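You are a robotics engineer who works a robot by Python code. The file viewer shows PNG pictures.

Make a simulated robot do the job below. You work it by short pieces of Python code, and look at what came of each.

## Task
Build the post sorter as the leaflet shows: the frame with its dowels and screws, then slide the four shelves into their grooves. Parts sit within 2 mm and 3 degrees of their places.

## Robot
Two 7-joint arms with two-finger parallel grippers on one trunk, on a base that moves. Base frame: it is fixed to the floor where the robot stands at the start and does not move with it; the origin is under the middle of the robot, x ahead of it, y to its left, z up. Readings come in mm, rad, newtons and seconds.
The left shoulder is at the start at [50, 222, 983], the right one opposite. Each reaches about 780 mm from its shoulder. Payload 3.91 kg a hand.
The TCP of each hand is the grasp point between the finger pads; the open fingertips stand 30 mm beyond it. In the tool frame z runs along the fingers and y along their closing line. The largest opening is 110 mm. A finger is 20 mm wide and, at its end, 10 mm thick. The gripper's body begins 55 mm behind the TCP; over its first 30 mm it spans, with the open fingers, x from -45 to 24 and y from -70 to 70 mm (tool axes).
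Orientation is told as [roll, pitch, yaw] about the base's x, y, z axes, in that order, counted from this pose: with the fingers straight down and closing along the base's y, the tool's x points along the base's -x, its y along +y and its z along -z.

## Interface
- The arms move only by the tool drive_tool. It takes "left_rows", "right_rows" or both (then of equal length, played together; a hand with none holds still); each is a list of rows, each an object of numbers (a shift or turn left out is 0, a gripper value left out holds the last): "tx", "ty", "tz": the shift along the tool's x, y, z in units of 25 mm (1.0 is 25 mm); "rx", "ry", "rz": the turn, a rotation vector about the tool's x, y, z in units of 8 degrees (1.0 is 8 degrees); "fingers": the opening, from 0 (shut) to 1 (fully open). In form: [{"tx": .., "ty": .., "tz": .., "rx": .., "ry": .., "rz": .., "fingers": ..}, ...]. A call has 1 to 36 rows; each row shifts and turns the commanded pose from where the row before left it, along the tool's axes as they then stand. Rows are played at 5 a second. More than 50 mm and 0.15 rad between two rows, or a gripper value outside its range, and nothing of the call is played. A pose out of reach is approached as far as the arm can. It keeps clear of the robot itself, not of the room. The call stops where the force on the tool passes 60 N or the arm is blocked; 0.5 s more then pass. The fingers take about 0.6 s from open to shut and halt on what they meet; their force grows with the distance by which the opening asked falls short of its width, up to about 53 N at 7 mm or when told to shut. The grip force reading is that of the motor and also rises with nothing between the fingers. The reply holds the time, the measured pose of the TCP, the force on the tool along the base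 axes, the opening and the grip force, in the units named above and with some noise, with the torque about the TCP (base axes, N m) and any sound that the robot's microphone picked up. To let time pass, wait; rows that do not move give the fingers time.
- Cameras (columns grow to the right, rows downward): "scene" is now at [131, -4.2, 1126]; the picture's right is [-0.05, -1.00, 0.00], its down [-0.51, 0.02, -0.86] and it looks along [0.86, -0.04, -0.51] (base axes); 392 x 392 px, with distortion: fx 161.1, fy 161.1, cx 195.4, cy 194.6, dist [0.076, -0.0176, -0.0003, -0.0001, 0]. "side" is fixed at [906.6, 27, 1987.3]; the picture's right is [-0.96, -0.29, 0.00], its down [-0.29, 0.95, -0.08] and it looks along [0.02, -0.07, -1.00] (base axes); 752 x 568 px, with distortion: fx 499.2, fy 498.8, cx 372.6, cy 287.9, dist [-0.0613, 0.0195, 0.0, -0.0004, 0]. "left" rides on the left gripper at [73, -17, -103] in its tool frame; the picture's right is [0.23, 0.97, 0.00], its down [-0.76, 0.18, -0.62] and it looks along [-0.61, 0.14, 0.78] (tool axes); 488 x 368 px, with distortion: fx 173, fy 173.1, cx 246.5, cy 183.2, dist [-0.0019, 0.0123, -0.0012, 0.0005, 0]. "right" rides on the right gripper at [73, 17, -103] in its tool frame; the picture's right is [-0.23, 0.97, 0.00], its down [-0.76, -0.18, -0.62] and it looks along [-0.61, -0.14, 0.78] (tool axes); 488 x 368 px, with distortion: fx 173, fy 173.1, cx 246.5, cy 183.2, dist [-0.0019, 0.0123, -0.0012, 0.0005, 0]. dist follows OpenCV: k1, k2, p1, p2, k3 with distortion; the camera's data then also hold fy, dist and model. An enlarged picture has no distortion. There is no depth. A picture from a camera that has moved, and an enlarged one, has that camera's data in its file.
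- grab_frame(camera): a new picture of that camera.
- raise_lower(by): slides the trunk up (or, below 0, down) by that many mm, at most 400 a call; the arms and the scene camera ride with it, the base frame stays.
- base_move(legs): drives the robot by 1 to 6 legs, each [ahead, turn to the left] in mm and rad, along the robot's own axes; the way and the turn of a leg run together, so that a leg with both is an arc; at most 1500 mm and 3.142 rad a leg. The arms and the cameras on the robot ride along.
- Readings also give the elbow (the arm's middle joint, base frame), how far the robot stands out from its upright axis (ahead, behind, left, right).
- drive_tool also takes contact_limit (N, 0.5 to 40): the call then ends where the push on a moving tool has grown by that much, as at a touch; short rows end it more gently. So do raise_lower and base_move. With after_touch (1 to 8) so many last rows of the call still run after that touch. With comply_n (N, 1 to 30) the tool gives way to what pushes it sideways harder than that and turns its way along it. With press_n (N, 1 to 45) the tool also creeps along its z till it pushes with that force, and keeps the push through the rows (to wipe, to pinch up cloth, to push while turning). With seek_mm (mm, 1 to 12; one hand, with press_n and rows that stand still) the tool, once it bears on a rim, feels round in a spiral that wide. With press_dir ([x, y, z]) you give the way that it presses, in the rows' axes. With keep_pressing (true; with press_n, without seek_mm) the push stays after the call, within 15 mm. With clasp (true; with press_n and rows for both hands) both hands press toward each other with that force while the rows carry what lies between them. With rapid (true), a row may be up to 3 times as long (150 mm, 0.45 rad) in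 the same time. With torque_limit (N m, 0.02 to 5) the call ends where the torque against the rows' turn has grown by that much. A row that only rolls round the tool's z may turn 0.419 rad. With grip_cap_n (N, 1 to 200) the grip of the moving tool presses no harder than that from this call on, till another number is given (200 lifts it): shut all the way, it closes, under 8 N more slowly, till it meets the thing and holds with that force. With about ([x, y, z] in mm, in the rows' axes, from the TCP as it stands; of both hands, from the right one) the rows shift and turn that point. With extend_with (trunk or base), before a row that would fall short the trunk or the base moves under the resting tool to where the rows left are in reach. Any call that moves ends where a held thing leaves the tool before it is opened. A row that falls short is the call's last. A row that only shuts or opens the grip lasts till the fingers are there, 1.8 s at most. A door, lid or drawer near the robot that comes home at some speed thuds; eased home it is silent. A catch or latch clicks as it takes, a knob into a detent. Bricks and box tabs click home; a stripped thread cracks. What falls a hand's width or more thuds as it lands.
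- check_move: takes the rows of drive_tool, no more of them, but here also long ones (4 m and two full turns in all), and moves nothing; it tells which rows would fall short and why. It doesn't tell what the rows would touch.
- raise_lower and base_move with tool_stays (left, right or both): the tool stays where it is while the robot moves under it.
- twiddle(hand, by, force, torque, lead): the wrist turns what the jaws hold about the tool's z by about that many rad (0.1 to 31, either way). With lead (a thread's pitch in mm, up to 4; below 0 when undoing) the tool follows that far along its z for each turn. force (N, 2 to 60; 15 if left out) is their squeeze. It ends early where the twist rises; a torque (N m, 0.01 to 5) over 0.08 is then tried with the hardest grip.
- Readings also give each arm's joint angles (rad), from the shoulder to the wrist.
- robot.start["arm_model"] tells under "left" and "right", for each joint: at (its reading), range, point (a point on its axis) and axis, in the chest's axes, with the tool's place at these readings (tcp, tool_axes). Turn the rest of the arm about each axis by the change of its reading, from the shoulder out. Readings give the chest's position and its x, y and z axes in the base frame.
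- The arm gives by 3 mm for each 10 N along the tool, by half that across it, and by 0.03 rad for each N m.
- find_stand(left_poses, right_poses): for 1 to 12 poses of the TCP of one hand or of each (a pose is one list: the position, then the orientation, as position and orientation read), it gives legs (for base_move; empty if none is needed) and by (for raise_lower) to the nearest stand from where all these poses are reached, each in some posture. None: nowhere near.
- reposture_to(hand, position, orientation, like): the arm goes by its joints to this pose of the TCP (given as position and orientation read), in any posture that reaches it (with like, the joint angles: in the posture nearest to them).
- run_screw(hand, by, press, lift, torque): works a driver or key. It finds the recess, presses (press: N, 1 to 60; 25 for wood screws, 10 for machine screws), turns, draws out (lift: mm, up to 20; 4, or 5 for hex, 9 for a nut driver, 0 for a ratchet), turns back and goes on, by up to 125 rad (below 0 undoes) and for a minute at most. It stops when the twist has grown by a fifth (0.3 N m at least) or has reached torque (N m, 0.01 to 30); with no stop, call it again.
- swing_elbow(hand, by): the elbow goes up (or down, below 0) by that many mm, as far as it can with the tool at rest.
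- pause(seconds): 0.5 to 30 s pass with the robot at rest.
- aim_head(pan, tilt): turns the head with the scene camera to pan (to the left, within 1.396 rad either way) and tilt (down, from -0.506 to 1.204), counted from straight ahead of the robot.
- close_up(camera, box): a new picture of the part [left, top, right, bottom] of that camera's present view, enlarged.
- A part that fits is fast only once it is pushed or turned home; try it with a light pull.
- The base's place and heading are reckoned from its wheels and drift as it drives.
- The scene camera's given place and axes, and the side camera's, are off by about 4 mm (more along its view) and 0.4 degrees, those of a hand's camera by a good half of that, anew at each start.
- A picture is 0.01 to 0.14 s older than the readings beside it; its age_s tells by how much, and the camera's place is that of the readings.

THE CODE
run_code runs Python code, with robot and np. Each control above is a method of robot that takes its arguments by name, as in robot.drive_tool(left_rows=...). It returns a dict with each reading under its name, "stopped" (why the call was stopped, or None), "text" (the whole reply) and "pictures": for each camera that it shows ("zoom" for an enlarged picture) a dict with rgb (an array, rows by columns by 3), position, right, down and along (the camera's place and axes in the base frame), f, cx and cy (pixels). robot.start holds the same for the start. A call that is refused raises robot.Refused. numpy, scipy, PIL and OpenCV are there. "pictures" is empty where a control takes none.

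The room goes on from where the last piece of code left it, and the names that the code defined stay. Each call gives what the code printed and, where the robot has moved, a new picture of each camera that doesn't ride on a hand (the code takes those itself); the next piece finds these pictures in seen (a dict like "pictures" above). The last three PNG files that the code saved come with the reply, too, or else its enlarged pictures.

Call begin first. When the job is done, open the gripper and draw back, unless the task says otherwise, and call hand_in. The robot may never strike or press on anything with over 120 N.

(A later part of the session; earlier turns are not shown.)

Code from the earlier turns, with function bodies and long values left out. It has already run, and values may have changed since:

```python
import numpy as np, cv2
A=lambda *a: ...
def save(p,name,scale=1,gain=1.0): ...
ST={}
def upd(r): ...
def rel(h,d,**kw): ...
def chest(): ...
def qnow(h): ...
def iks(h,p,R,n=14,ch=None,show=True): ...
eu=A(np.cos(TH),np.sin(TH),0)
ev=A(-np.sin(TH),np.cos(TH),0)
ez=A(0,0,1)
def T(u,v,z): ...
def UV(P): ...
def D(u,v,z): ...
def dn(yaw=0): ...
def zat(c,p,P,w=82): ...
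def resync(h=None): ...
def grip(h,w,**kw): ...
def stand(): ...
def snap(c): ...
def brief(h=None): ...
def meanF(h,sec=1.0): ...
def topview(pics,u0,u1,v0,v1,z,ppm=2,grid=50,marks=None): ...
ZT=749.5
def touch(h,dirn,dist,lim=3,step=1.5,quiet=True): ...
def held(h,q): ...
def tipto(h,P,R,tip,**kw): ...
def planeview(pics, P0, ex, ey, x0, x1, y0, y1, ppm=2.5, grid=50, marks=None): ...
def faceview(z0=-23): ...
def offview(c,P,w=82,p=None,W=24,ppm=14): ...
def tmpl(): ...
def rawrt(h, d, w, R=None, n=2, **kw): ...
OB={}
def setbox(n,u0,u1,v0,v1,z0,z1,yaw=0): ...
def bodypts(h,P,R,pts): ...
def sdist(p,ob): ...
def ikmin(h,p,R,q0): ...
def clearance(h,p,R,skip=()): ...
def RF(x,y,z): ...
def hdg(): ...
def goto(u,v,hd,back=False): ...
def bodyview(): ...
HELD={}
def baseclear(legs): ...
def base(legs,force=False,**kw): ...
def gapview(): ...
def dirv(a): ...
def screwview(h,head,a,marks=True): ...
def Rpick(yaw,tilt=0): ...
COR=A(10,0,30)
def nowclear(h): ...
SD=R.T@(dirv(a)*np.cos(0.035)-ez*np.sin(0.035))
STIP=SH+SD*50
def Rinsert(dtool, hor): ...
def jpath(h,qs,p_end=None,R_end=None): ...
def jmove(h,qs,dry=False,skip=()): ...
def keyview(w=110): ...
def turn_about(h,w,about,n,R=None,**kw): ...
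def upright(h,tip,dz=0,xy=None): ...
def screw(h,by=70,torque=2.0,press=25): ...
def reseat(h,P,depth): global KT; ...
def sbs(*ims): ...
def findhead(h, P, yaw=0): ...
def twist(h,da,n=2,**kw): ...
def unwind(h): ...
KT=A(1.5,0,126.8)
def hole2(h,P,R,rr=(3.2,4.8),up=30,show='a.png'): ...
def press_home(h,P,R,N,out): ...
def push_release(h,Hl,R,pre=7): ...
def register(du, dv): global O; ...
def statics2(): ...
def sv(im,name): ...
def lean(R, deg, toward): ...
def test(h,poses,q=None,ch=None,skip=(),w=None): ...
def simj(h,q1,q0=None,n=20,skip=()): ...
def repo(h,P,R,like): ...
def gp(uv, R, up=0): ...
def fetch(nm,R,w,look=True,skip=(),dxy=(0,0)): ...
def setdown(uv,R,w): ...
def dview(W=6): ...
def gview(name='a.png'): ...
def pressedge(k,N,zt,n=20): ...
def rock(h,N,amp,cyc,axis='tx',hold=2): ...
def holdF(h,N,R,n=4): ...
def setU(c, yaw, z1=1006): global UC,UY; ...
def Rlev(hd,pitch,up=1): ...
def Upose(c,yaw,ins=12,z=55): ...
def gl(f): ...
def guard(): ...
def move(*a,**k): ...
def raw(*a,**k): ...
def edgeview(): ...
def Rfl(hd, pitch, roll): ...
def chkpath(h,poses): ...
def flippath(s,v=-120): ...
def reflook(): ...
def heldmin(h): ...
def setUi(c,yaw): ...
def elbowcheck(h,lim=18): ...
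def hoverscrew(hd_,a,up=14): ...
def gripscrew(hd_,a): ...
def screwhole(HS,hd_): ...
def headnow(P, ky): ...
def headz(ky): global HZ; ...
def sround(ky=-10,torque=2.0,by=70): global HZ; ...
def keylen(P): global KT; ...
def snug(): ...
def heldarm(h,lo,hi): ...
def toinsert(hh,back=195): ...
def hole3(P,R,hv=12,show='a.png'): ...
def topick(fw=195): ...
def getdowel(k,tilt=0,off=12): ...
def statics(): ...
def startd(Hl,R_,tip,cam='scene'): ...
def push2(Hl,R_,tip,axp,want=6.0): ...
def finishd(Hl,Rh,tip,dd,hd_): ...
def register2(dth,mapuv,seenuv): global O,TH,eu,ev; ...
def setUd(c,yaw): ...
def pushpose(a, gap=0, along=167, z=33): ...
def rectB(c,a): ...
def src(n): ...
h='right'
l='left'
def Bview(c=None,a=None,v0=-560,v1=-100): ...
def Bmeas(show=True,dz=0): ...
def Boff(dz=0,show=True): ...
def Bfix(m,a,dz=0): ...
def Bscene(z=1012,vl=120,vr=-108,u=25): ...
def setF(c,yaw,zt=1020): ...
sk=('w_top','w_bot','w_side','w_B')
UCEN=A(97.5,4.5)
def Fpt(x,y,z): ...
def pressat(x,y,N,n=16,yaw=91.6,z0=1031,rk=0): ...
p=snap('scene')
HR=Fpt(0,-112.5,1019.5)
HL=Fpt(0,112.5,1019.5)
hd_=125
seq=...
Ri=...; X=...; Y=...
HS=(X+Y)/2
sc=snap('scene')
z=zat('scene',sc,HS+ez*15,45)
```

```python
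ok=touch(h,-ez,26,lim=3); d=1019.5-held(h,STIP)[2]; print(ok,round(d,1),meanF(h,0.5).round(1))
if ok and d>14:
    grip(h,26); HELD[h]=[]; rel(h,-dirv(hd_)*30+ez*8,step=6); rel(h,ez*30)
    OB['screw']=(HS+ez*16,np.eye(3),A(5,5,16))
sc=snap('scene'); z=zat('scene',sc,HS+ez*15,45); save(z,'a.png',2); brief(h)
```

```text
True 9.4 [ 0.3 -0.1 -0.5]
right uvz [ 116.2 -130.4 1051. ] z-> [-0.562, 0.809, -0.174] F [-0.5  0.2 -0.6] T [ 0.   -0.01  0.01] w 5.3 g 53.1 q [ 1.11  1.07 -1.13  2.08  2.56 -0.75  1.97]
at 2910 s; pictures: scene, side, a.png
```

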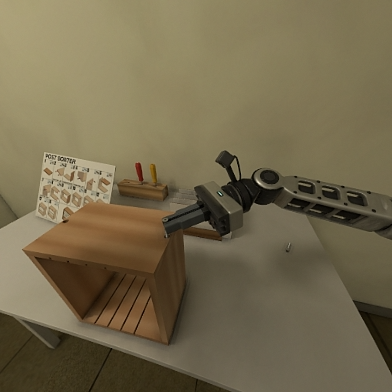

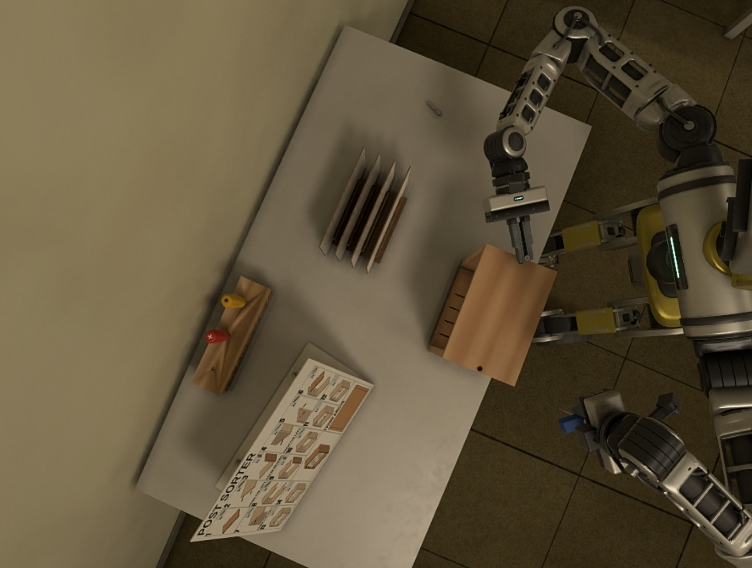

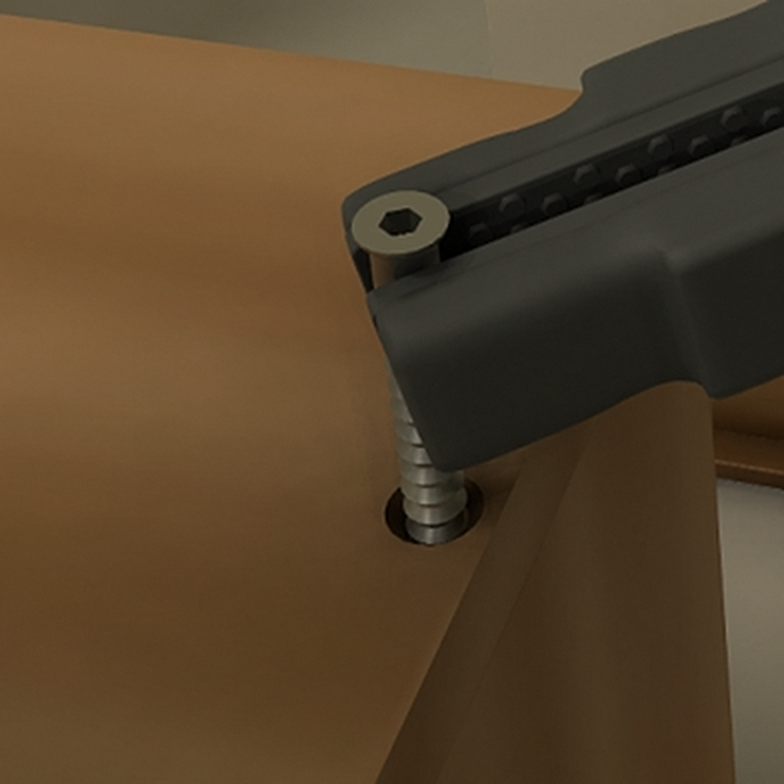

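```python
print(UV(held(h,STIP)).round(1))
raw(h,D(-0.4,0.7,0),1)
ok=touch(h,-ez,13,lim=4); d=1019.5-held(h,STIP)[2]; print(ok,round(d,1),meanF(h,0.5).round(1),UV(held(h,STIP)).round(1))
if ok and d>14:
    grip(h,26); HELD[h]=[]; rel(h,-dirv(hd_)*30+ez*8,step=6); rel(h,ez*30)
    OB['screw']=(HS+ez*16,np.eye(3),A(5,5,16))
sc=snap('scene'); z=zat('scene',sc,HS+ez*15,45); save(z,'a.png',2); brief(h)
```

```text
[ 100.9 -108.3 1010.1]
True 13.4 [ 0.9 -1.9 -0.5] [  99.2 -108.2 1006.1]
right uvz [ 114.6 -130.  1046.9] z-> [-0.566, 0.806, -0.175] F [ 1.1 -1.8 -0.5] T [-0.06  0.    0.02] w 5.3 g 53.4 q [ 1.1   1.06 -1.13  2.08  2.55 -0.75  1.96]
at 2913 s; pictures: scene, side, a.png
```

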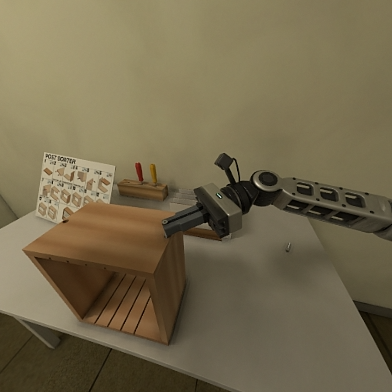

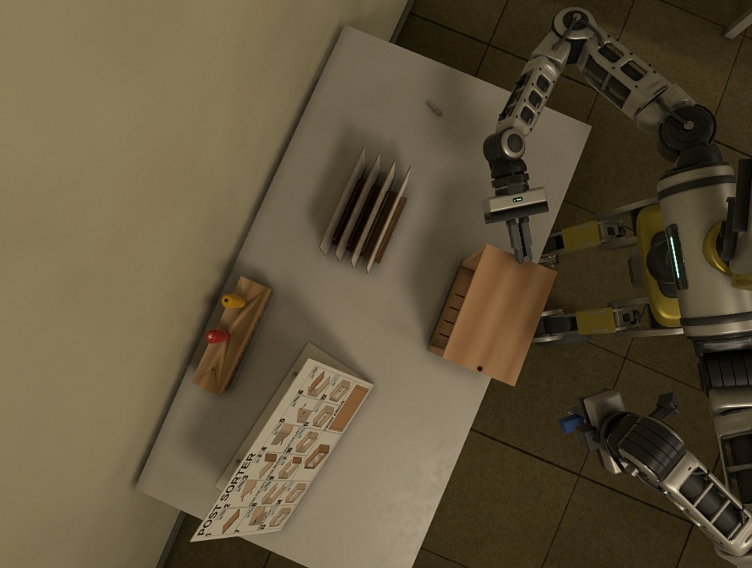

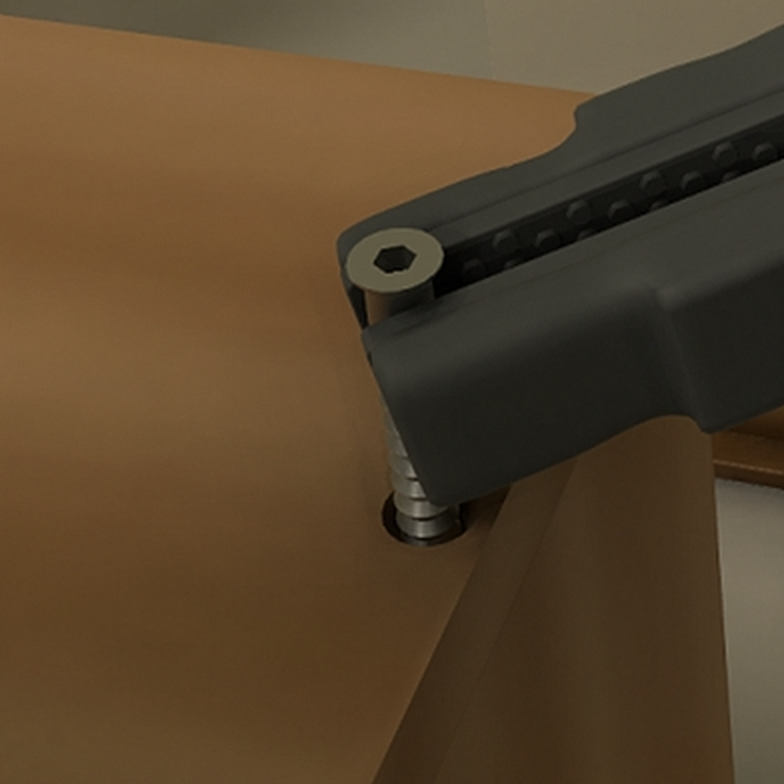

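```python
raw(h,D(0.3,-0.6,0),1)
ok=touch(h,-ez,8,lim=5,step=1.0); d=1019.5-held(h,STIP)[2]; print(ok,round(d,1),meanF(h,0.5).round(1),UV(held(h,STIP)).round(1))
if d>14:
    grip(h,26); HELD[h]=[]; rel(h,-dirv(hd_)*30+ez*8,step=6); rel(h,ez*30)
    OB['screw']=(HS+ez*16,np.eye(3),A(5,5,16))
sc=snap('scene'); z=zat('scene',sc,HS+ez*15,45); save(z,'a.png',2); brief(h)
```

```text
True 18.5 [ 1.5 -1.3  0.2] [  99.9 -107.8 1001. ]
right uvz [ 132.7 -155.3 1082.1] z-> [-0.567, 0.805, -0.173] F [ 0.1  0.3 -1. ] T [-0.01  0.05 -0.01] w 26.4 g 0.0 q [ 1.13  1.13 -1.04  2.05  2.62 -0.86  1.99]
at 2919 s; pictures: scene, side, a.png
```

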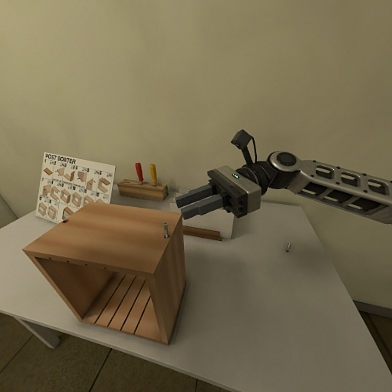

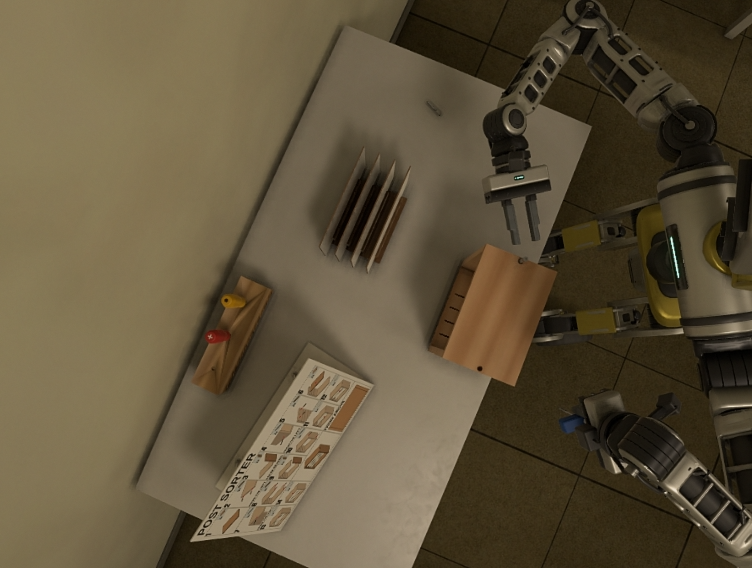

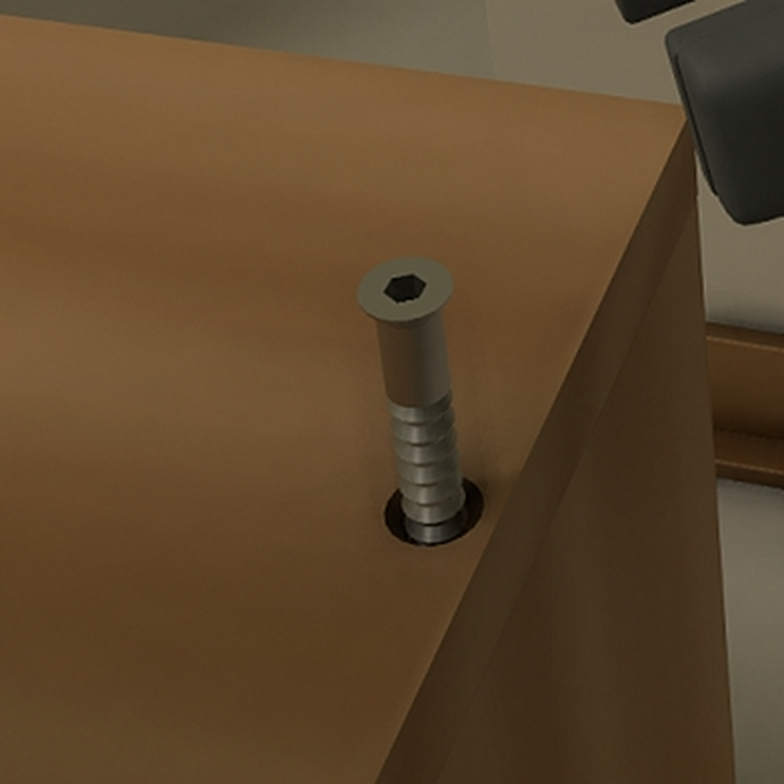

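```python
R_=Rpick(-24,8)
seq=[(T(200,-230,1100),Rlev(hd_,50,1)),(T(280,-330,1050),dn(-50)),(T(372,-442,ZT+80)-R_@COR,R_)]
test(h,seq)
if chkpath(h,seq):
    for P,R in seq: move(h,P,R,step=25)
    elbowcheck(h); hoverscrew((372.3,-442),-24); brief(h)
```

```text
[ 200. -230. 1100.] q [ 1.68  1.15 -1.26  1.86  2.27 -1.48  2.34] err 0.0 marg 0.53 sw 382 elb [ 179. -581. 1135.] {}
[ 280. -330. 1050.] q [ 2.08  1.15 -1.77  1.83  1.84 -1.77  2.1 ] err 0.0 marg 0.24 sw 390 elb [ 167. -588. 1178.] {}
[ 377. -444.  861.] q [ 1.24  1.34 -1.39  1.62  1.36 -1.39  1.26] err 0.0 marg 0.29 sw 433 elb [ 143. -628. 1089.] {}
6 every row is in reach
  elbow [ 146. -627. 1094.] clear 194 [ 1.32  1.34 -1.48  1.62  1.37 -1.38  1.27]
right uvz [ 382.5 -445.4  795.9] z-> [0.129, -0.057, -0.99] F [ 0.1 -1.  -0.3] T [ 0.01 -0.03  0.02] w 28.0 g 0.1 q [ 1.19  1.28 -1.52  1.52  1.33 -1.21  1.26]
at 2928 s; pictures: scene, side, b.png
```

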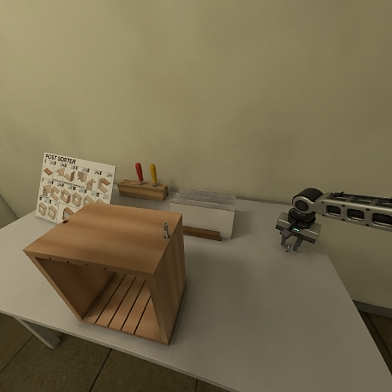

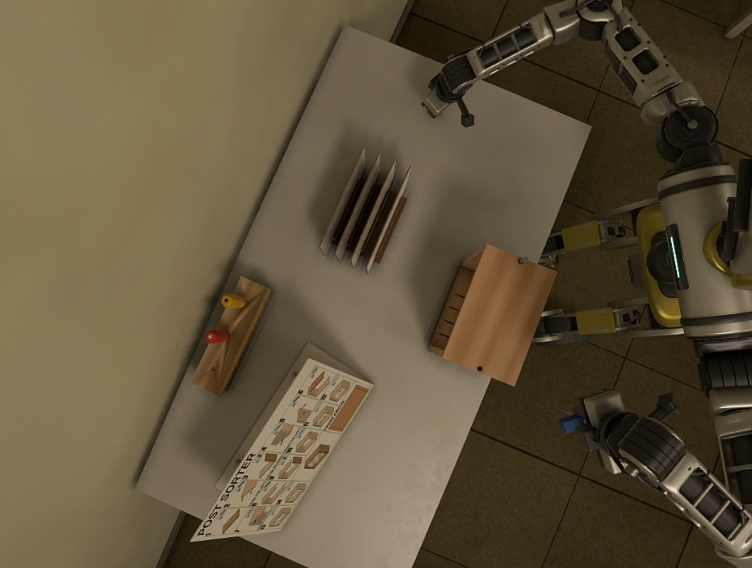

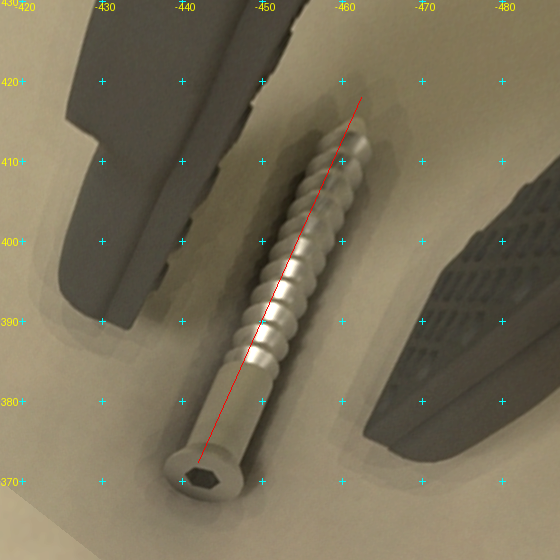

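```python
gripscrew((370.6,-442.5),-23.5)
assert 4.5<ST[h+'_grip_width']<7
Pt=RF(360,-260,1090); test(h,[(T(300,-400,950),dn(-15)),(Pt,dn(hdg()-60))])
move(h,T(300,-400,950),dn(-15),step=25); move(h,Pt,dn(hdg()-60),step=25); brief(h)
```

```text
True [ 376.33 -444.13  750.29]
right uvz [ 381.6 -446.5  781.4] z-> [0.128, -0.058, -0.99] F [-0.3 -1.   0.1] T [-0.01 -0.04 -0.02] w 5.6 g 52.7 q [ 1.16  1.27 -1.53  1.5   1.32 -1.17  1.26]
5.6
[ 300. -400.  950.] q [ 1.57  1.39 -1.48  1.88  1.6  -1.65  1.3 ] err 0.0 marg 0.35 sw 377 elb [ 137. -637. 1116.] {}
[ 210. -299. 1090.] q [ 2.22  1.07 -1.76  1.99  2.01 -1.79  1.98] err 0.0 marg 0.21 sw 353 elb [ 166. -575. 1208.] {}
right uvz [ 209.2 -300.9 1092. ] z-> [-0.005, -0.001, -1.0] F [ 0.7 -0.1  0.3] T [ 0.06 -0.    0.01] w 5.6 g 53.2 q [ 1.87  1.07 -1.33  1.98  1.93 -1.96  2.05]
at 2937 s; pictures: scene, side, a.png
```

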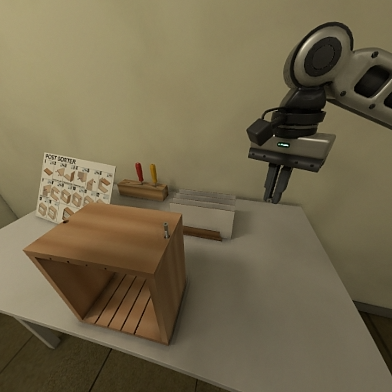

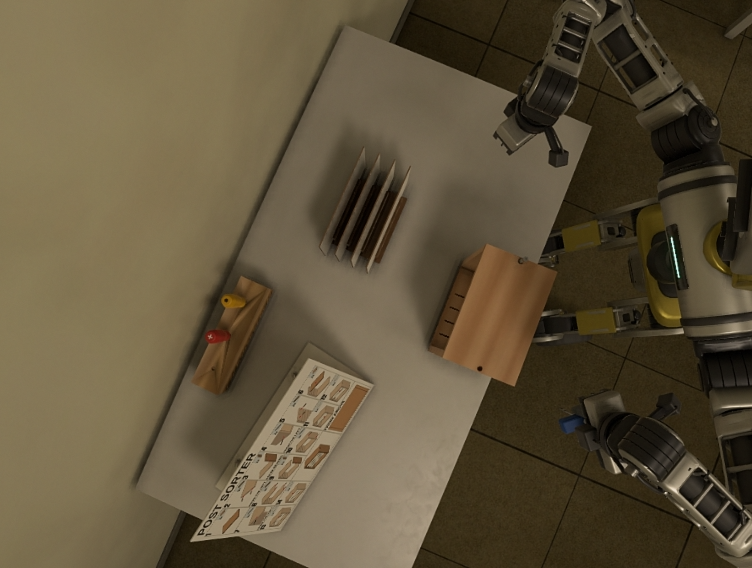

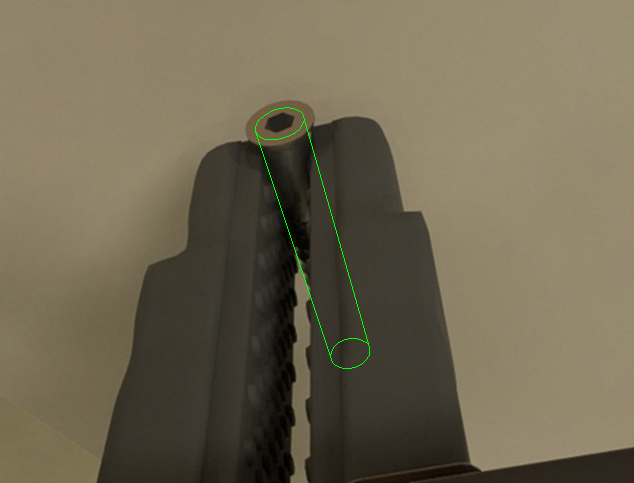

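```python
base([[-320,0]]); stand()
goto(-520,265,-30)
c=UV(chest()[0]); d=(A(-405,200)-c[:2])@A(np.cos(np.radians(hdg())),np.sin(np.radians(hdg()))); print(d)
base([[d,0]]); stand(); brief()
p=snap('scene'); sv(topview([p,zat('scene',p,Fpt(0,0,1019.5),190)],-20,220,-160,160,1019.5,3,20,marks=[rectB(UCEN,91.6),UV(HL)[:2]]),'a.png')
```

```text
stand uv [-500. -423. 1114.] heading 31.0
stand uv [-536.  260. 1114.] heading -28.5
144.10994313880428
stand uv [-411.  191. 1114.] heading -28.5
left uvz [   7.8  245.1 1161.8] z-> [0.003, -0.001, -1.0] F [ 0.4  0.6 -0.8] T [-0.01 -0.02  0.01] w 20.9 g 48.8 q [ 2.64  0.94 -2.05  1.88  2.25 -1.79  1.04]
right uvz [-221.  -208.8 1092.3] z-> [0.001, 0.001, -1.0] F [-0.3 -0.   0.1] T [-0.02 -0.02  0.01] w 5.6 g 52.9 q [ 1.87  1.07 -1.33  1.99  1.93 -1.96  2.05]
at 2953 s; pictures: scene, side, a.png
```

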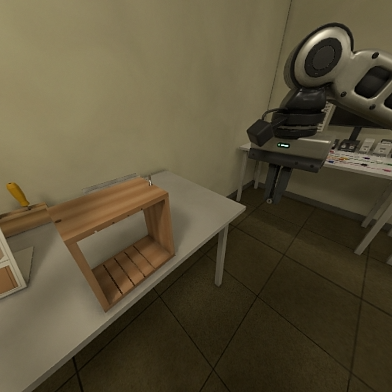

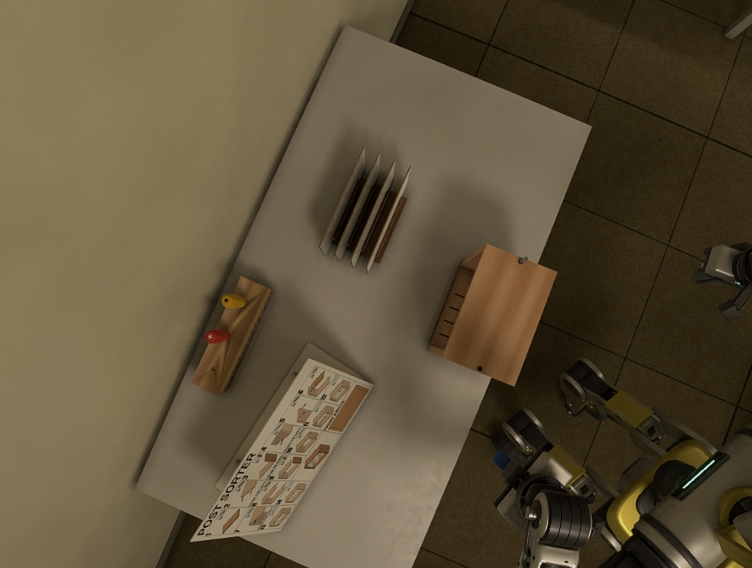

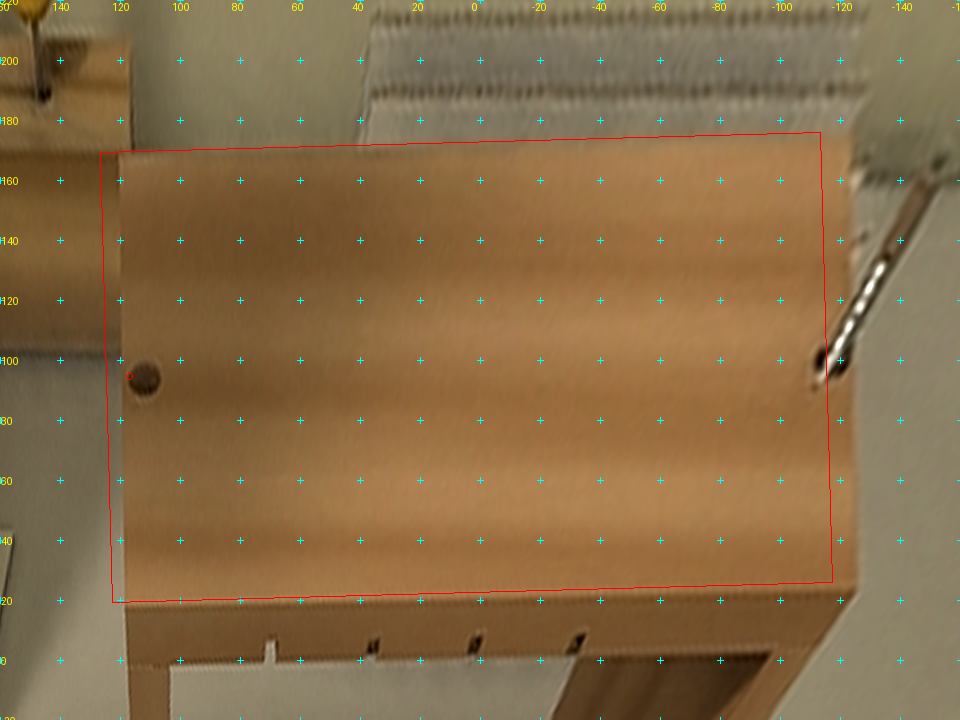

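```python
register(-1,-4); setF(UCEN,-88.8,1020); UYAW=1.2; HR=Fpt(0,-112.5,1019.5); HL=Fpt(0,112.5,1019.5)
OB['screwR']=(HR+ez*16,np.eye(3),A(5,5,16)); OB.pop('screw',None)
Pl=T(30,350,1175); test(l,[(Pl,dn(0))]); move(l,Pl,dn(0))
hd_=5; Ri=Rinsert(SD,dirv(hd_))
seq=[(T(-130,-90,1110),dn(-120)),(T(-40,30,1120),Rlev(hd_+10,50,1)),(HL+ez*40-dirv(hd_)*30-Ri@STIP,Rlev(hd_,40,1)),(HL+ez*14-Ri@STIP,Ri),(HL-ez*18-Ri@STIP,Ri)]
test(h,seq); chkpath(h,seq)
```

```text
[  30.  350. 1175.] q [ 2.92  1.15 -2.3   1.85  2.18 -1.96  1.13] err 3.8 marg 0.05 sw 384 elb [ -95.  578. 1244.] {}
[-130.  -90. 1110.] q [ 2.3   0.59 -1.84  1.8   2.18 -1.6   2.74] err 0.0 marg 0.27 sw 395 elb [-370. -249. 1282.] {}
[ -40.   30. 1120.] q [ 2.79  0.24 -2.47  1.99  2.81 -0.33  2.95] err 33.0 marg 0.05 sw 353 elb [-398. -131. 1383.] {}
[  39.  112. 1100.] q [ 2.53  0.04 -2.4   1.78  2.81 -0.04  2.95] err 62.1 marg 0.05 sw 399 elb [-311. -112. 1349.] {}
[  68.  115. 1074.] q [ 2.34 -0.1  -2.49  1.89  2.81  0.83  2.95] err 53.5 marg 0.05 sw 377 elb [-256.  -94. 1308.] {}
[  68.  115. 1042.] q [ 2.26 -0.14 -2.52  1.87  2.81  0.91  2.95] err 42.5 marg 0.05 sw 380 elb [-239.  -90. 1289.] {('body', 'w_top'): 12, ('body', 'w_B'): 12, ('finger', 'w_top'): 8, ('finger', 'w_B'): 8}
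9 right hand would fall short: row 5, 6, 7, 8, 9 (row 5: joint 5, 7 at its end (1 is at the shoulder); short by 25.0 mm and 0.175 rad; another posture of the arm reaches the last pose; with extend_with the robot looks for a place from which the rows are in reach)
at 2954 s; pictures: scene, side
```

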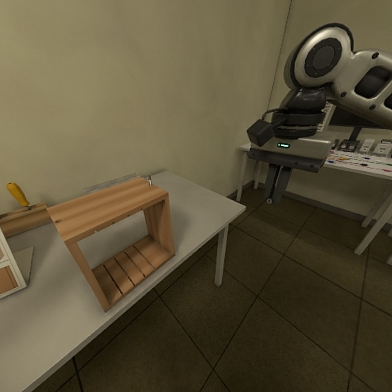

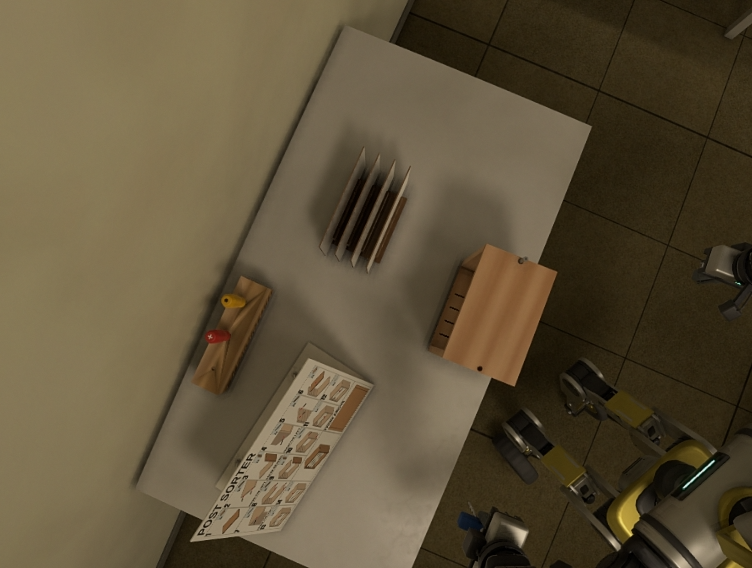

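```python
iks(h,HL+ez*14-Ri@STIP,Ri)
seq=[(T(-190,-160,1100),dn(0)),(T(-160,-120,1100),dn(90)),(T(-130,-90,1110),dn(170)),(T(-40,30,1120),Rlev(hd_,50,1)),(HL+ez*40-dirv(hd_)*30-Ri@STIP,Rlev(hd_,40,1)),(HL+ez*14-Ri@STIP,Ri),(HL-ez*18-Ri@STIP,Ri)]
test(h,seq); chkpath(h,seq)
```

```text
q [ 1.44  0.09 -1.49  1.89  0.13 -1.24 -1.75] margin 0.49 elbow [ 283. -216. 1078.]
q [ 2.16 -0.07 -2.08  1.89 -2.81  1.05  2.2 ] margin 0.05 elbow [ 275. -152. 1270.]
[-190. -160. 1100.] q [ 2.22  0.91 -1.73  1.96  2.07 -1.74  0.57] err 0.0 marg 0.21 sw 359 elb [-437. -297. 1231.] {}
[-160. -120. 1100.] q [ 2.19  0.75 -1.71  1.91  2.09 -1.69 -0.91] err 0.0 marg 0.27 sw 371 elb [-396. -281. 1246.] {}
[-130.  -90. 1110.] q [ 2.14  0.61 -1.65  1.8   2.09 -1.71 -2.25] err 0.0 marg 0.30 sw 395 elb [-356. -263. 1251.] {}
[ -40.   30. 1120.] q [ 2.04  0.41 -1.5   2.01  1.45 -1.28 -2.02] err 0.0 marg 0.51 sw 348 elb [-301. -233. 1242.] {}
[  39.  112. 1100.] q [ 1.96  0.08 -1.57  1.77  1.13 -1.19 -1.86] err 0.0 marg 0.48 sw 401 elb [-232. -161. 1227.] {}
[  68.  115. 1074.] q [ 1.54  0.09 -1.57  1.89  0.16 -1.22 -1.64] err 0.0 marg 0.49 sw 375 elb [-214. -174. 1106.] {}
[  68.  115. 1042.] q [ 1.4   0.09 -1.55  1.88  0.04 -1.21 -1.7 ] err 0.0 marg 0.50 sw 377 elb [-218. -172. 1063.] {('body', 'w_top'): 12, ('body', 'w_B'): 12, ('finger', 'w_top'): 8, ('finger', 'w_B'): 8}
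17 every row is in reach
at 2954 s; pictures: scene, side
```

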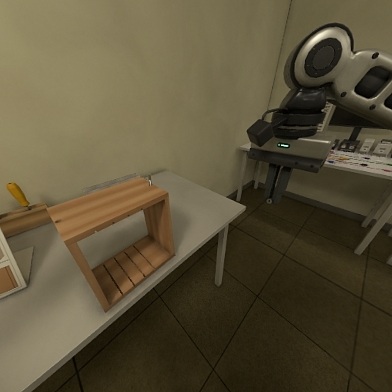

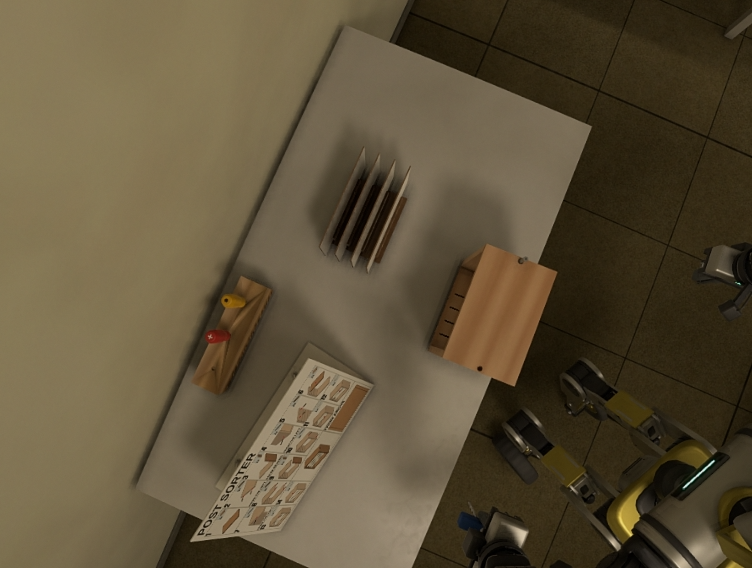

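```python
for P,R in seq[:5]: move(h,P,R,step=25)
elbowcheck(h)
X,Y,Ri=screwhole(HL,hd_); elbowcheck(h)
HS=(X+Y)/2; HS[2]=1019.5
if np.linalg.norm((X-Y)[:2])<2.5:
    tipto(h,HS+ez*12,Ri,STIP,skip=sk); tipto(h,HS+ez*3,Ri,STIP,skip=sk,step=4); upd(robot.pause(seconds=0.5)); print(UV(held(h,STIP)).round(1),UV(HS).round(1),qnow(h))
sd=snap('side'); 
pl=snap(l); save(pl,'b.png',1.5)
try: save(zat(l,pl,HS+ez*15,60),'c.png',1.5)
except Exception as e: print(e)
```

```text
elbow [-230. -161. 1219.] clear 191 [ 1.93  0.08 -1.54  1.77  1.12 -1.21 -1.87]
  hole [  96.36  113.55 1019.5 ] r 5.38 sc 0.98
  hole [  98.33  113.62 1019.5 ] r 5.38 sc 0.99
[  95.76  113.67 1022.39] [0.02, 0.02]
  elbow [-206. -145. 1170.] clear 124 [ 1.78 -0.01 -1.75  1.9   0.25 -1.25 -1.38]
at 2970 s; pictures: scene, side, a.png, b.png, c.png
```

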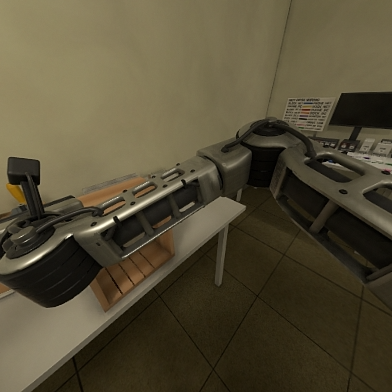

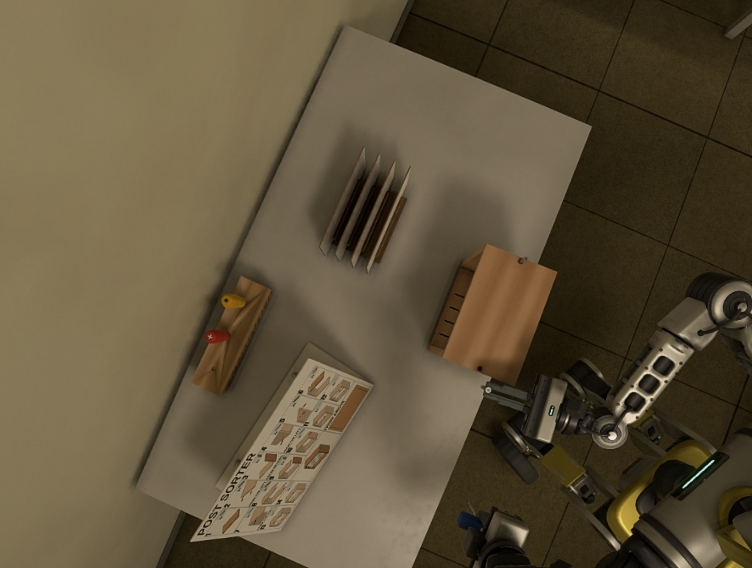

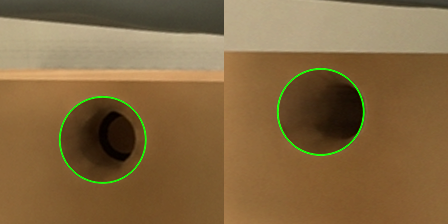

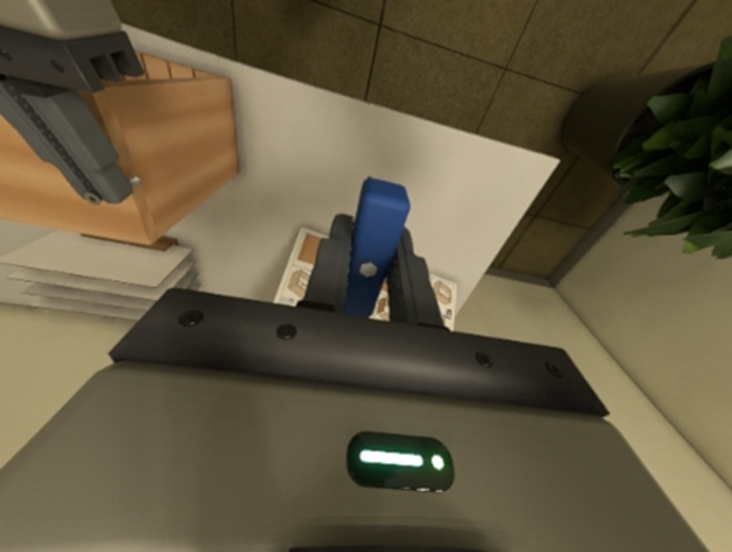

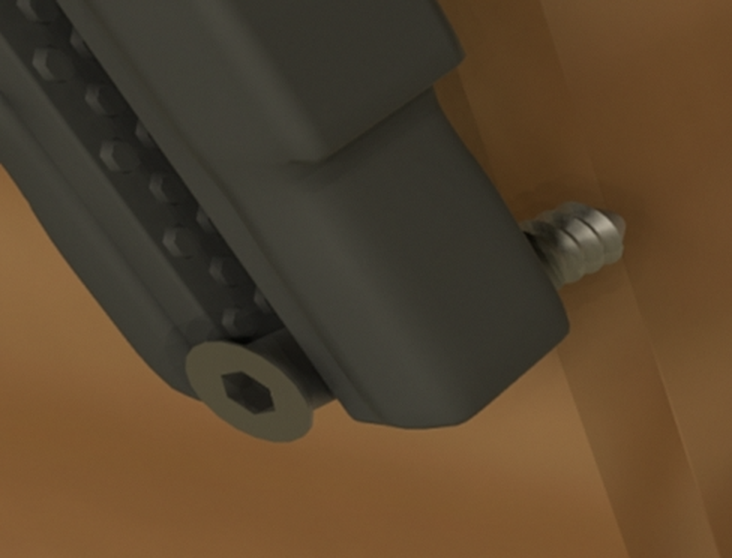

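```python
HS=T(96.6,113.6,1019.5)
tipto(h,HS+ez*14,Ri,STIP,skip=sk); tipto(h,HS+ez*4,Ri,STIP,skip=sk,step=4); upd(robot.pause(seconds=0.5)); print(UV(held(h,STIP)).round(1),UV(HS).round(1),qnow(h))
pl=snap(l); z=zat(l,pl,HS+ez*10,50); print(UV(z['position']))
sv(planeview([z],HS,-eu,ez,-25,25,-15,45,12,5),'c.png')
```

```text
[  96.5  113.6 1023.3] [  96.6  113.6 1019.5] [ 1.75  0.08 -1.78  1.89  0.2  -1.17 -1.38]
[ -46.61  333.35 1277.96]
at 2972 s; pictures: scene, side, c.png
```

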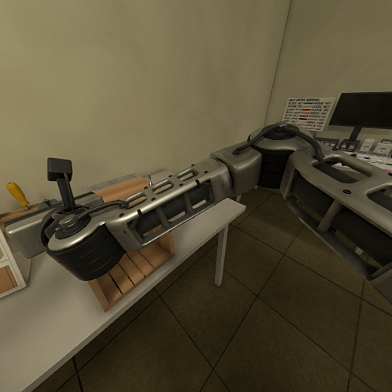

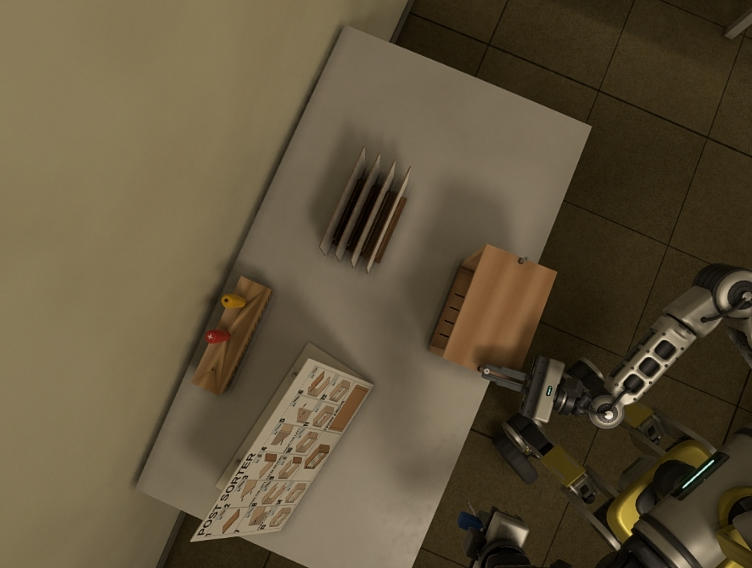

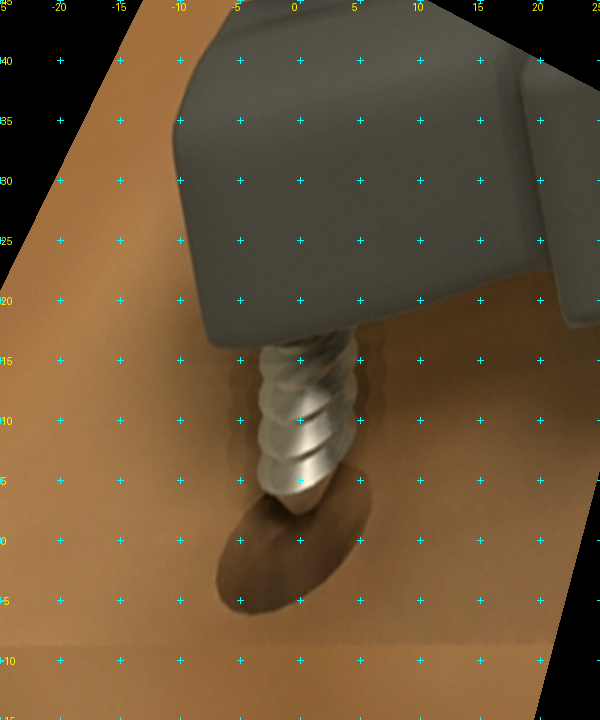

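```python
raw(h,eu*0.6,1)
for i in range(4):
    d=1019.5-held(h,STIP)[2]
    ok=touch(h,-ez,21.5-d,lim=4.5,step=1.2); d=1019.5-held(h,STIP)[2]; F=meanF(h,0.5); print(ok,round(d,1),F.round(1),UV(held(h,STIP)).round(1))
    if d>16: break
    raw(h,D(*np.clip(F[:2]*0.3,-0.8,0.8),0),1)
if d>16:
    grip(h,26); HELD[h]=[]; rel(h,-dirv(hd_)*30+ez*8,step=6); rel(h,-dirv(hd_)*60+ez*5)
    OB['screw']=(HS+ez*16,np.eye(3),A(5,5,16))
pl=snap(l); z=zat(l,pl,HS+ez*10,50)
sv(planeview([z],HS,-eu,ez,-25,25,-15,45,12,5),'c.png'); brief(h)
```

```text
True 17.4 [ 1.3 -0.7 -0.2] [  97.8  114.3 1002.1]
right uvz [ -17.8  102.5 1056.4] z-> [0.982, 0.078, -0.173] F [-0.2 -0.6 -0.1] T [ 0.01 -0.01 -0.01] w 26.6 g 0.1 q [ 1.75  0.17 -1.79  2.24  0.17 -1.43 -1.33]
at 2981 s; pictures: scene, side, c.png
```

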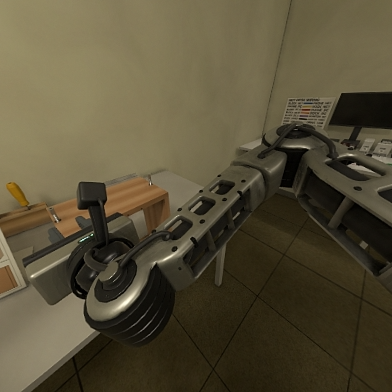

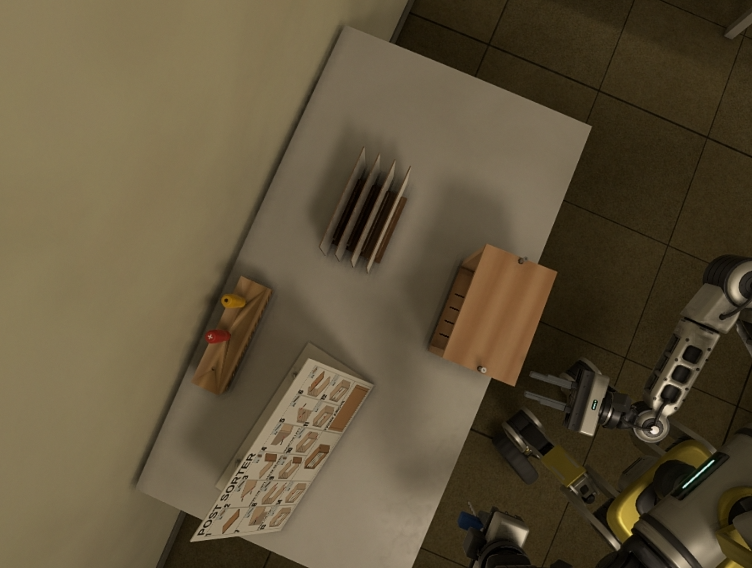

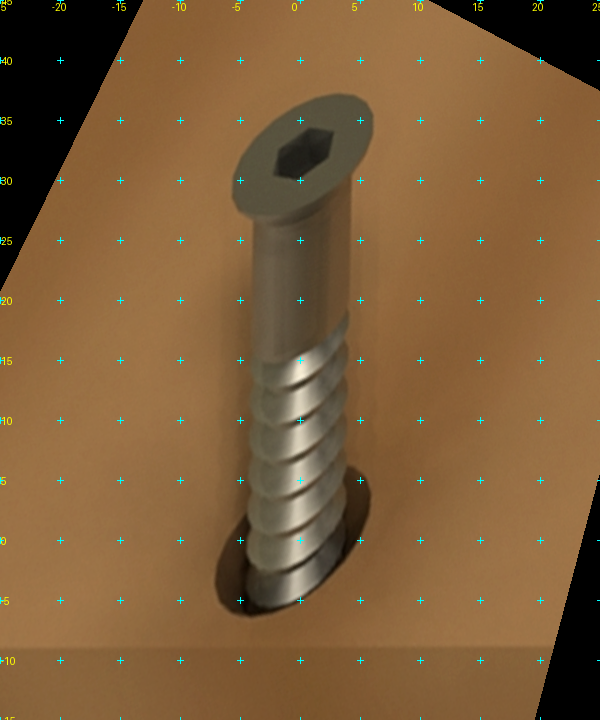

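```python
UCEN=UV(HS-dirv(UYAW+90)*112.5)[:2]+A(0.3,0); setF(UCEN,UYAW-90,1020); print(UCEN)
Rh=Rlev(UYAW,10,1); E=Fpt(-75,112.5,900)
seq=[(E-dirv(UYAW)*50+ez*10,Rh),(E+dirv(UYAW)*20,Rh)]
test(h,seq); 
grip(h,40); move(h,*seq[0],step=25); upd(robot.pause(seconds=0.5)); brief(h); elbowcheck(h)
p=snap(h); sv(planeview([p,zat(h,p,E+ez*40,150)],E,-dirv(UYAW+90),ez,-50,50,-30,130,5,10),'a.png')
```

```text
[99.26  1.12]
[-28. 111. 910.] q [ 0.71  0.21 -1.52  2.06 -0.56 -1.26 -1.88] err 0.0 marg 0.33 sw 335 elb [-324. -155.  889.] {('finger', 'w_top'): 17, ('finger', 'w_B'): 25}
[ 42. 112. 900.] q [ 0.79  0.11 -1.47  1.8  -0.49 -1.11 -1.83] err 0.0 marg 0.52 sw 396 elb [-292. -139.  905.] {('body', 'w_top'): 27, ('finger', 'w_top'): 0}
right uvz [-30.6 110.  909.8] z-> [0.983, 0.025, -0.181] F [ 0.1 -0.4  0.1] T [ 0.01 -0.02 -0.04] w 40.4 g 0.1 q [ 1.44  0.03 -2.12  2.08 -0.21 -1.57 -1.16]
  elbow [-209. -158. 1063.] clear 187 [ 1.44  0.03 -2.12  2.08 -0.21 -1.57 -1.16]
at 2984 s; pictures: scene, side, a.png
```

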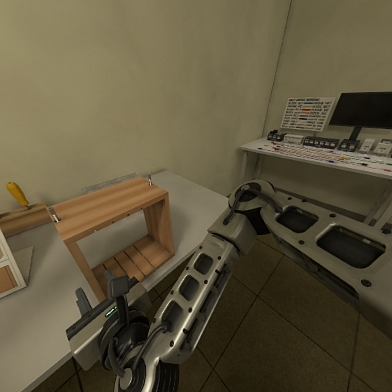

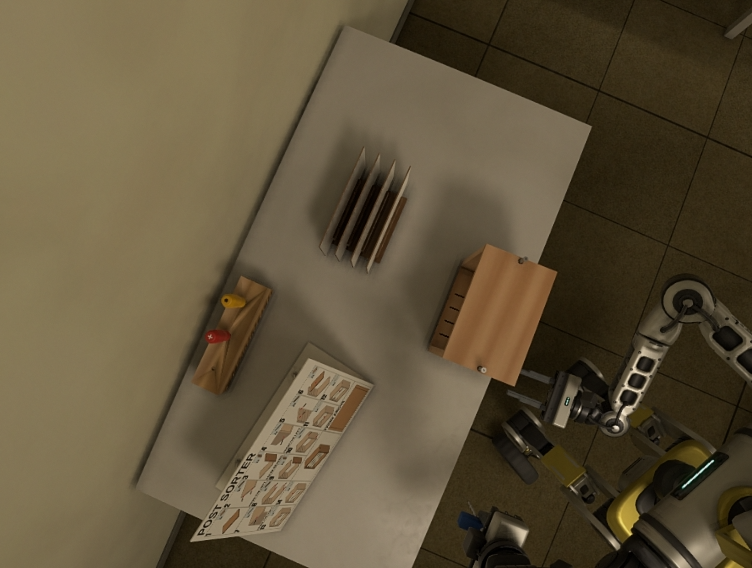

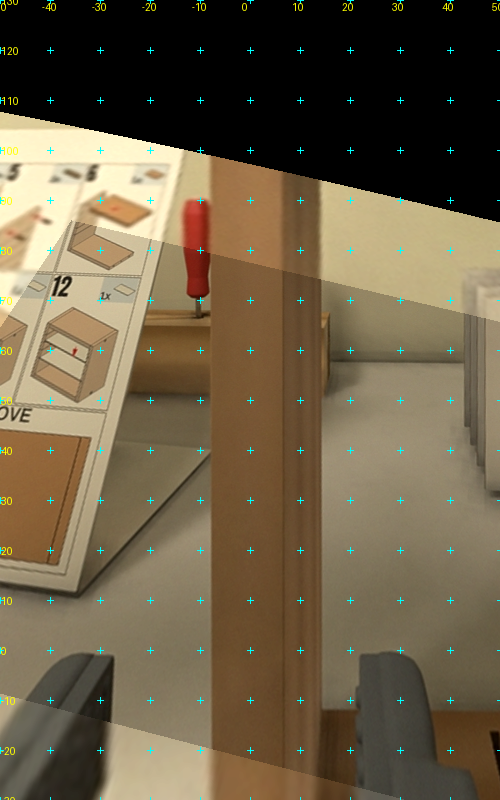

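```python
r=move(h,E+dirv(UYAW)*20+ev*0.5,Rh,skip=sk,step=5,contact_limit=5); grip(h,0,grip_cap_n=200); print(meanF(h,0.5).round(1)); brief(h); resync()
SZ=1019.5
PK=Fpt(-25,85,SZ)
seq=[(T(40,230,1195),dn(-10)),(PK+ez*45-dn(-10)@KT,dn(-10)),(PK-dn(-10)@KT,dn(-10)),(HS+ez*40-dn(-100)@KT,dn(-100))]
test(l,seq); brief(l)
```

```text
[ 1.6 -0.8  0.8]
right uvz [ 41.1 112.8 899.6] z-> [0.985, 0.013, -0.175] F [ 1.7 -1.3 -0.3] T [-0.02 -0.4  -0.44] w 14.8 g 52.8 q [ 1.44 -0.03 -2.08  1.79 -0.18 -1.35 -1.14]
[  40.  230. 1195.] q [ 2.44  0.85 -1.81  1.66  2.18 -1.94  1.17] err 0.0 marg 0.05 sw 425 elb [ -34.  485. 1272.] {}
[  74.   85. 1193.] q [ 2.26  0.39 -1.8   1.16  2.14 -1.86  1.11] err 0.0 marg 0.14 sw 511 elb [ -19.  343. 1291.] {}
[  74.   85. 1148.] q [ 2.19  0.45 -1.79  1.31  2.09 -1.77  1.18] err 0.0 marg 0.23 sw 489 elb [  -4.  355. 1270.] {}
[  96.  112. 1188.] q [ 2.26  0.46 -1.82  1.17  2.11 -1.86 -0.53] err 0.0 marg 0.14 sw 510 elb [ -13.  362. 1285.] {}
left uvz [  28.7  349.6 1174.7] z-> [0.0, -0.001, -1.0] F [ 0.4 -0.5 -1.5] T [-0.03 -0.01  0.04] w 20.9 g 49.0 q [ 2.83  1.19 -2.17  1.86  2.15 -2.02  1.17]
at 2989 s; pictures: scene, side
```

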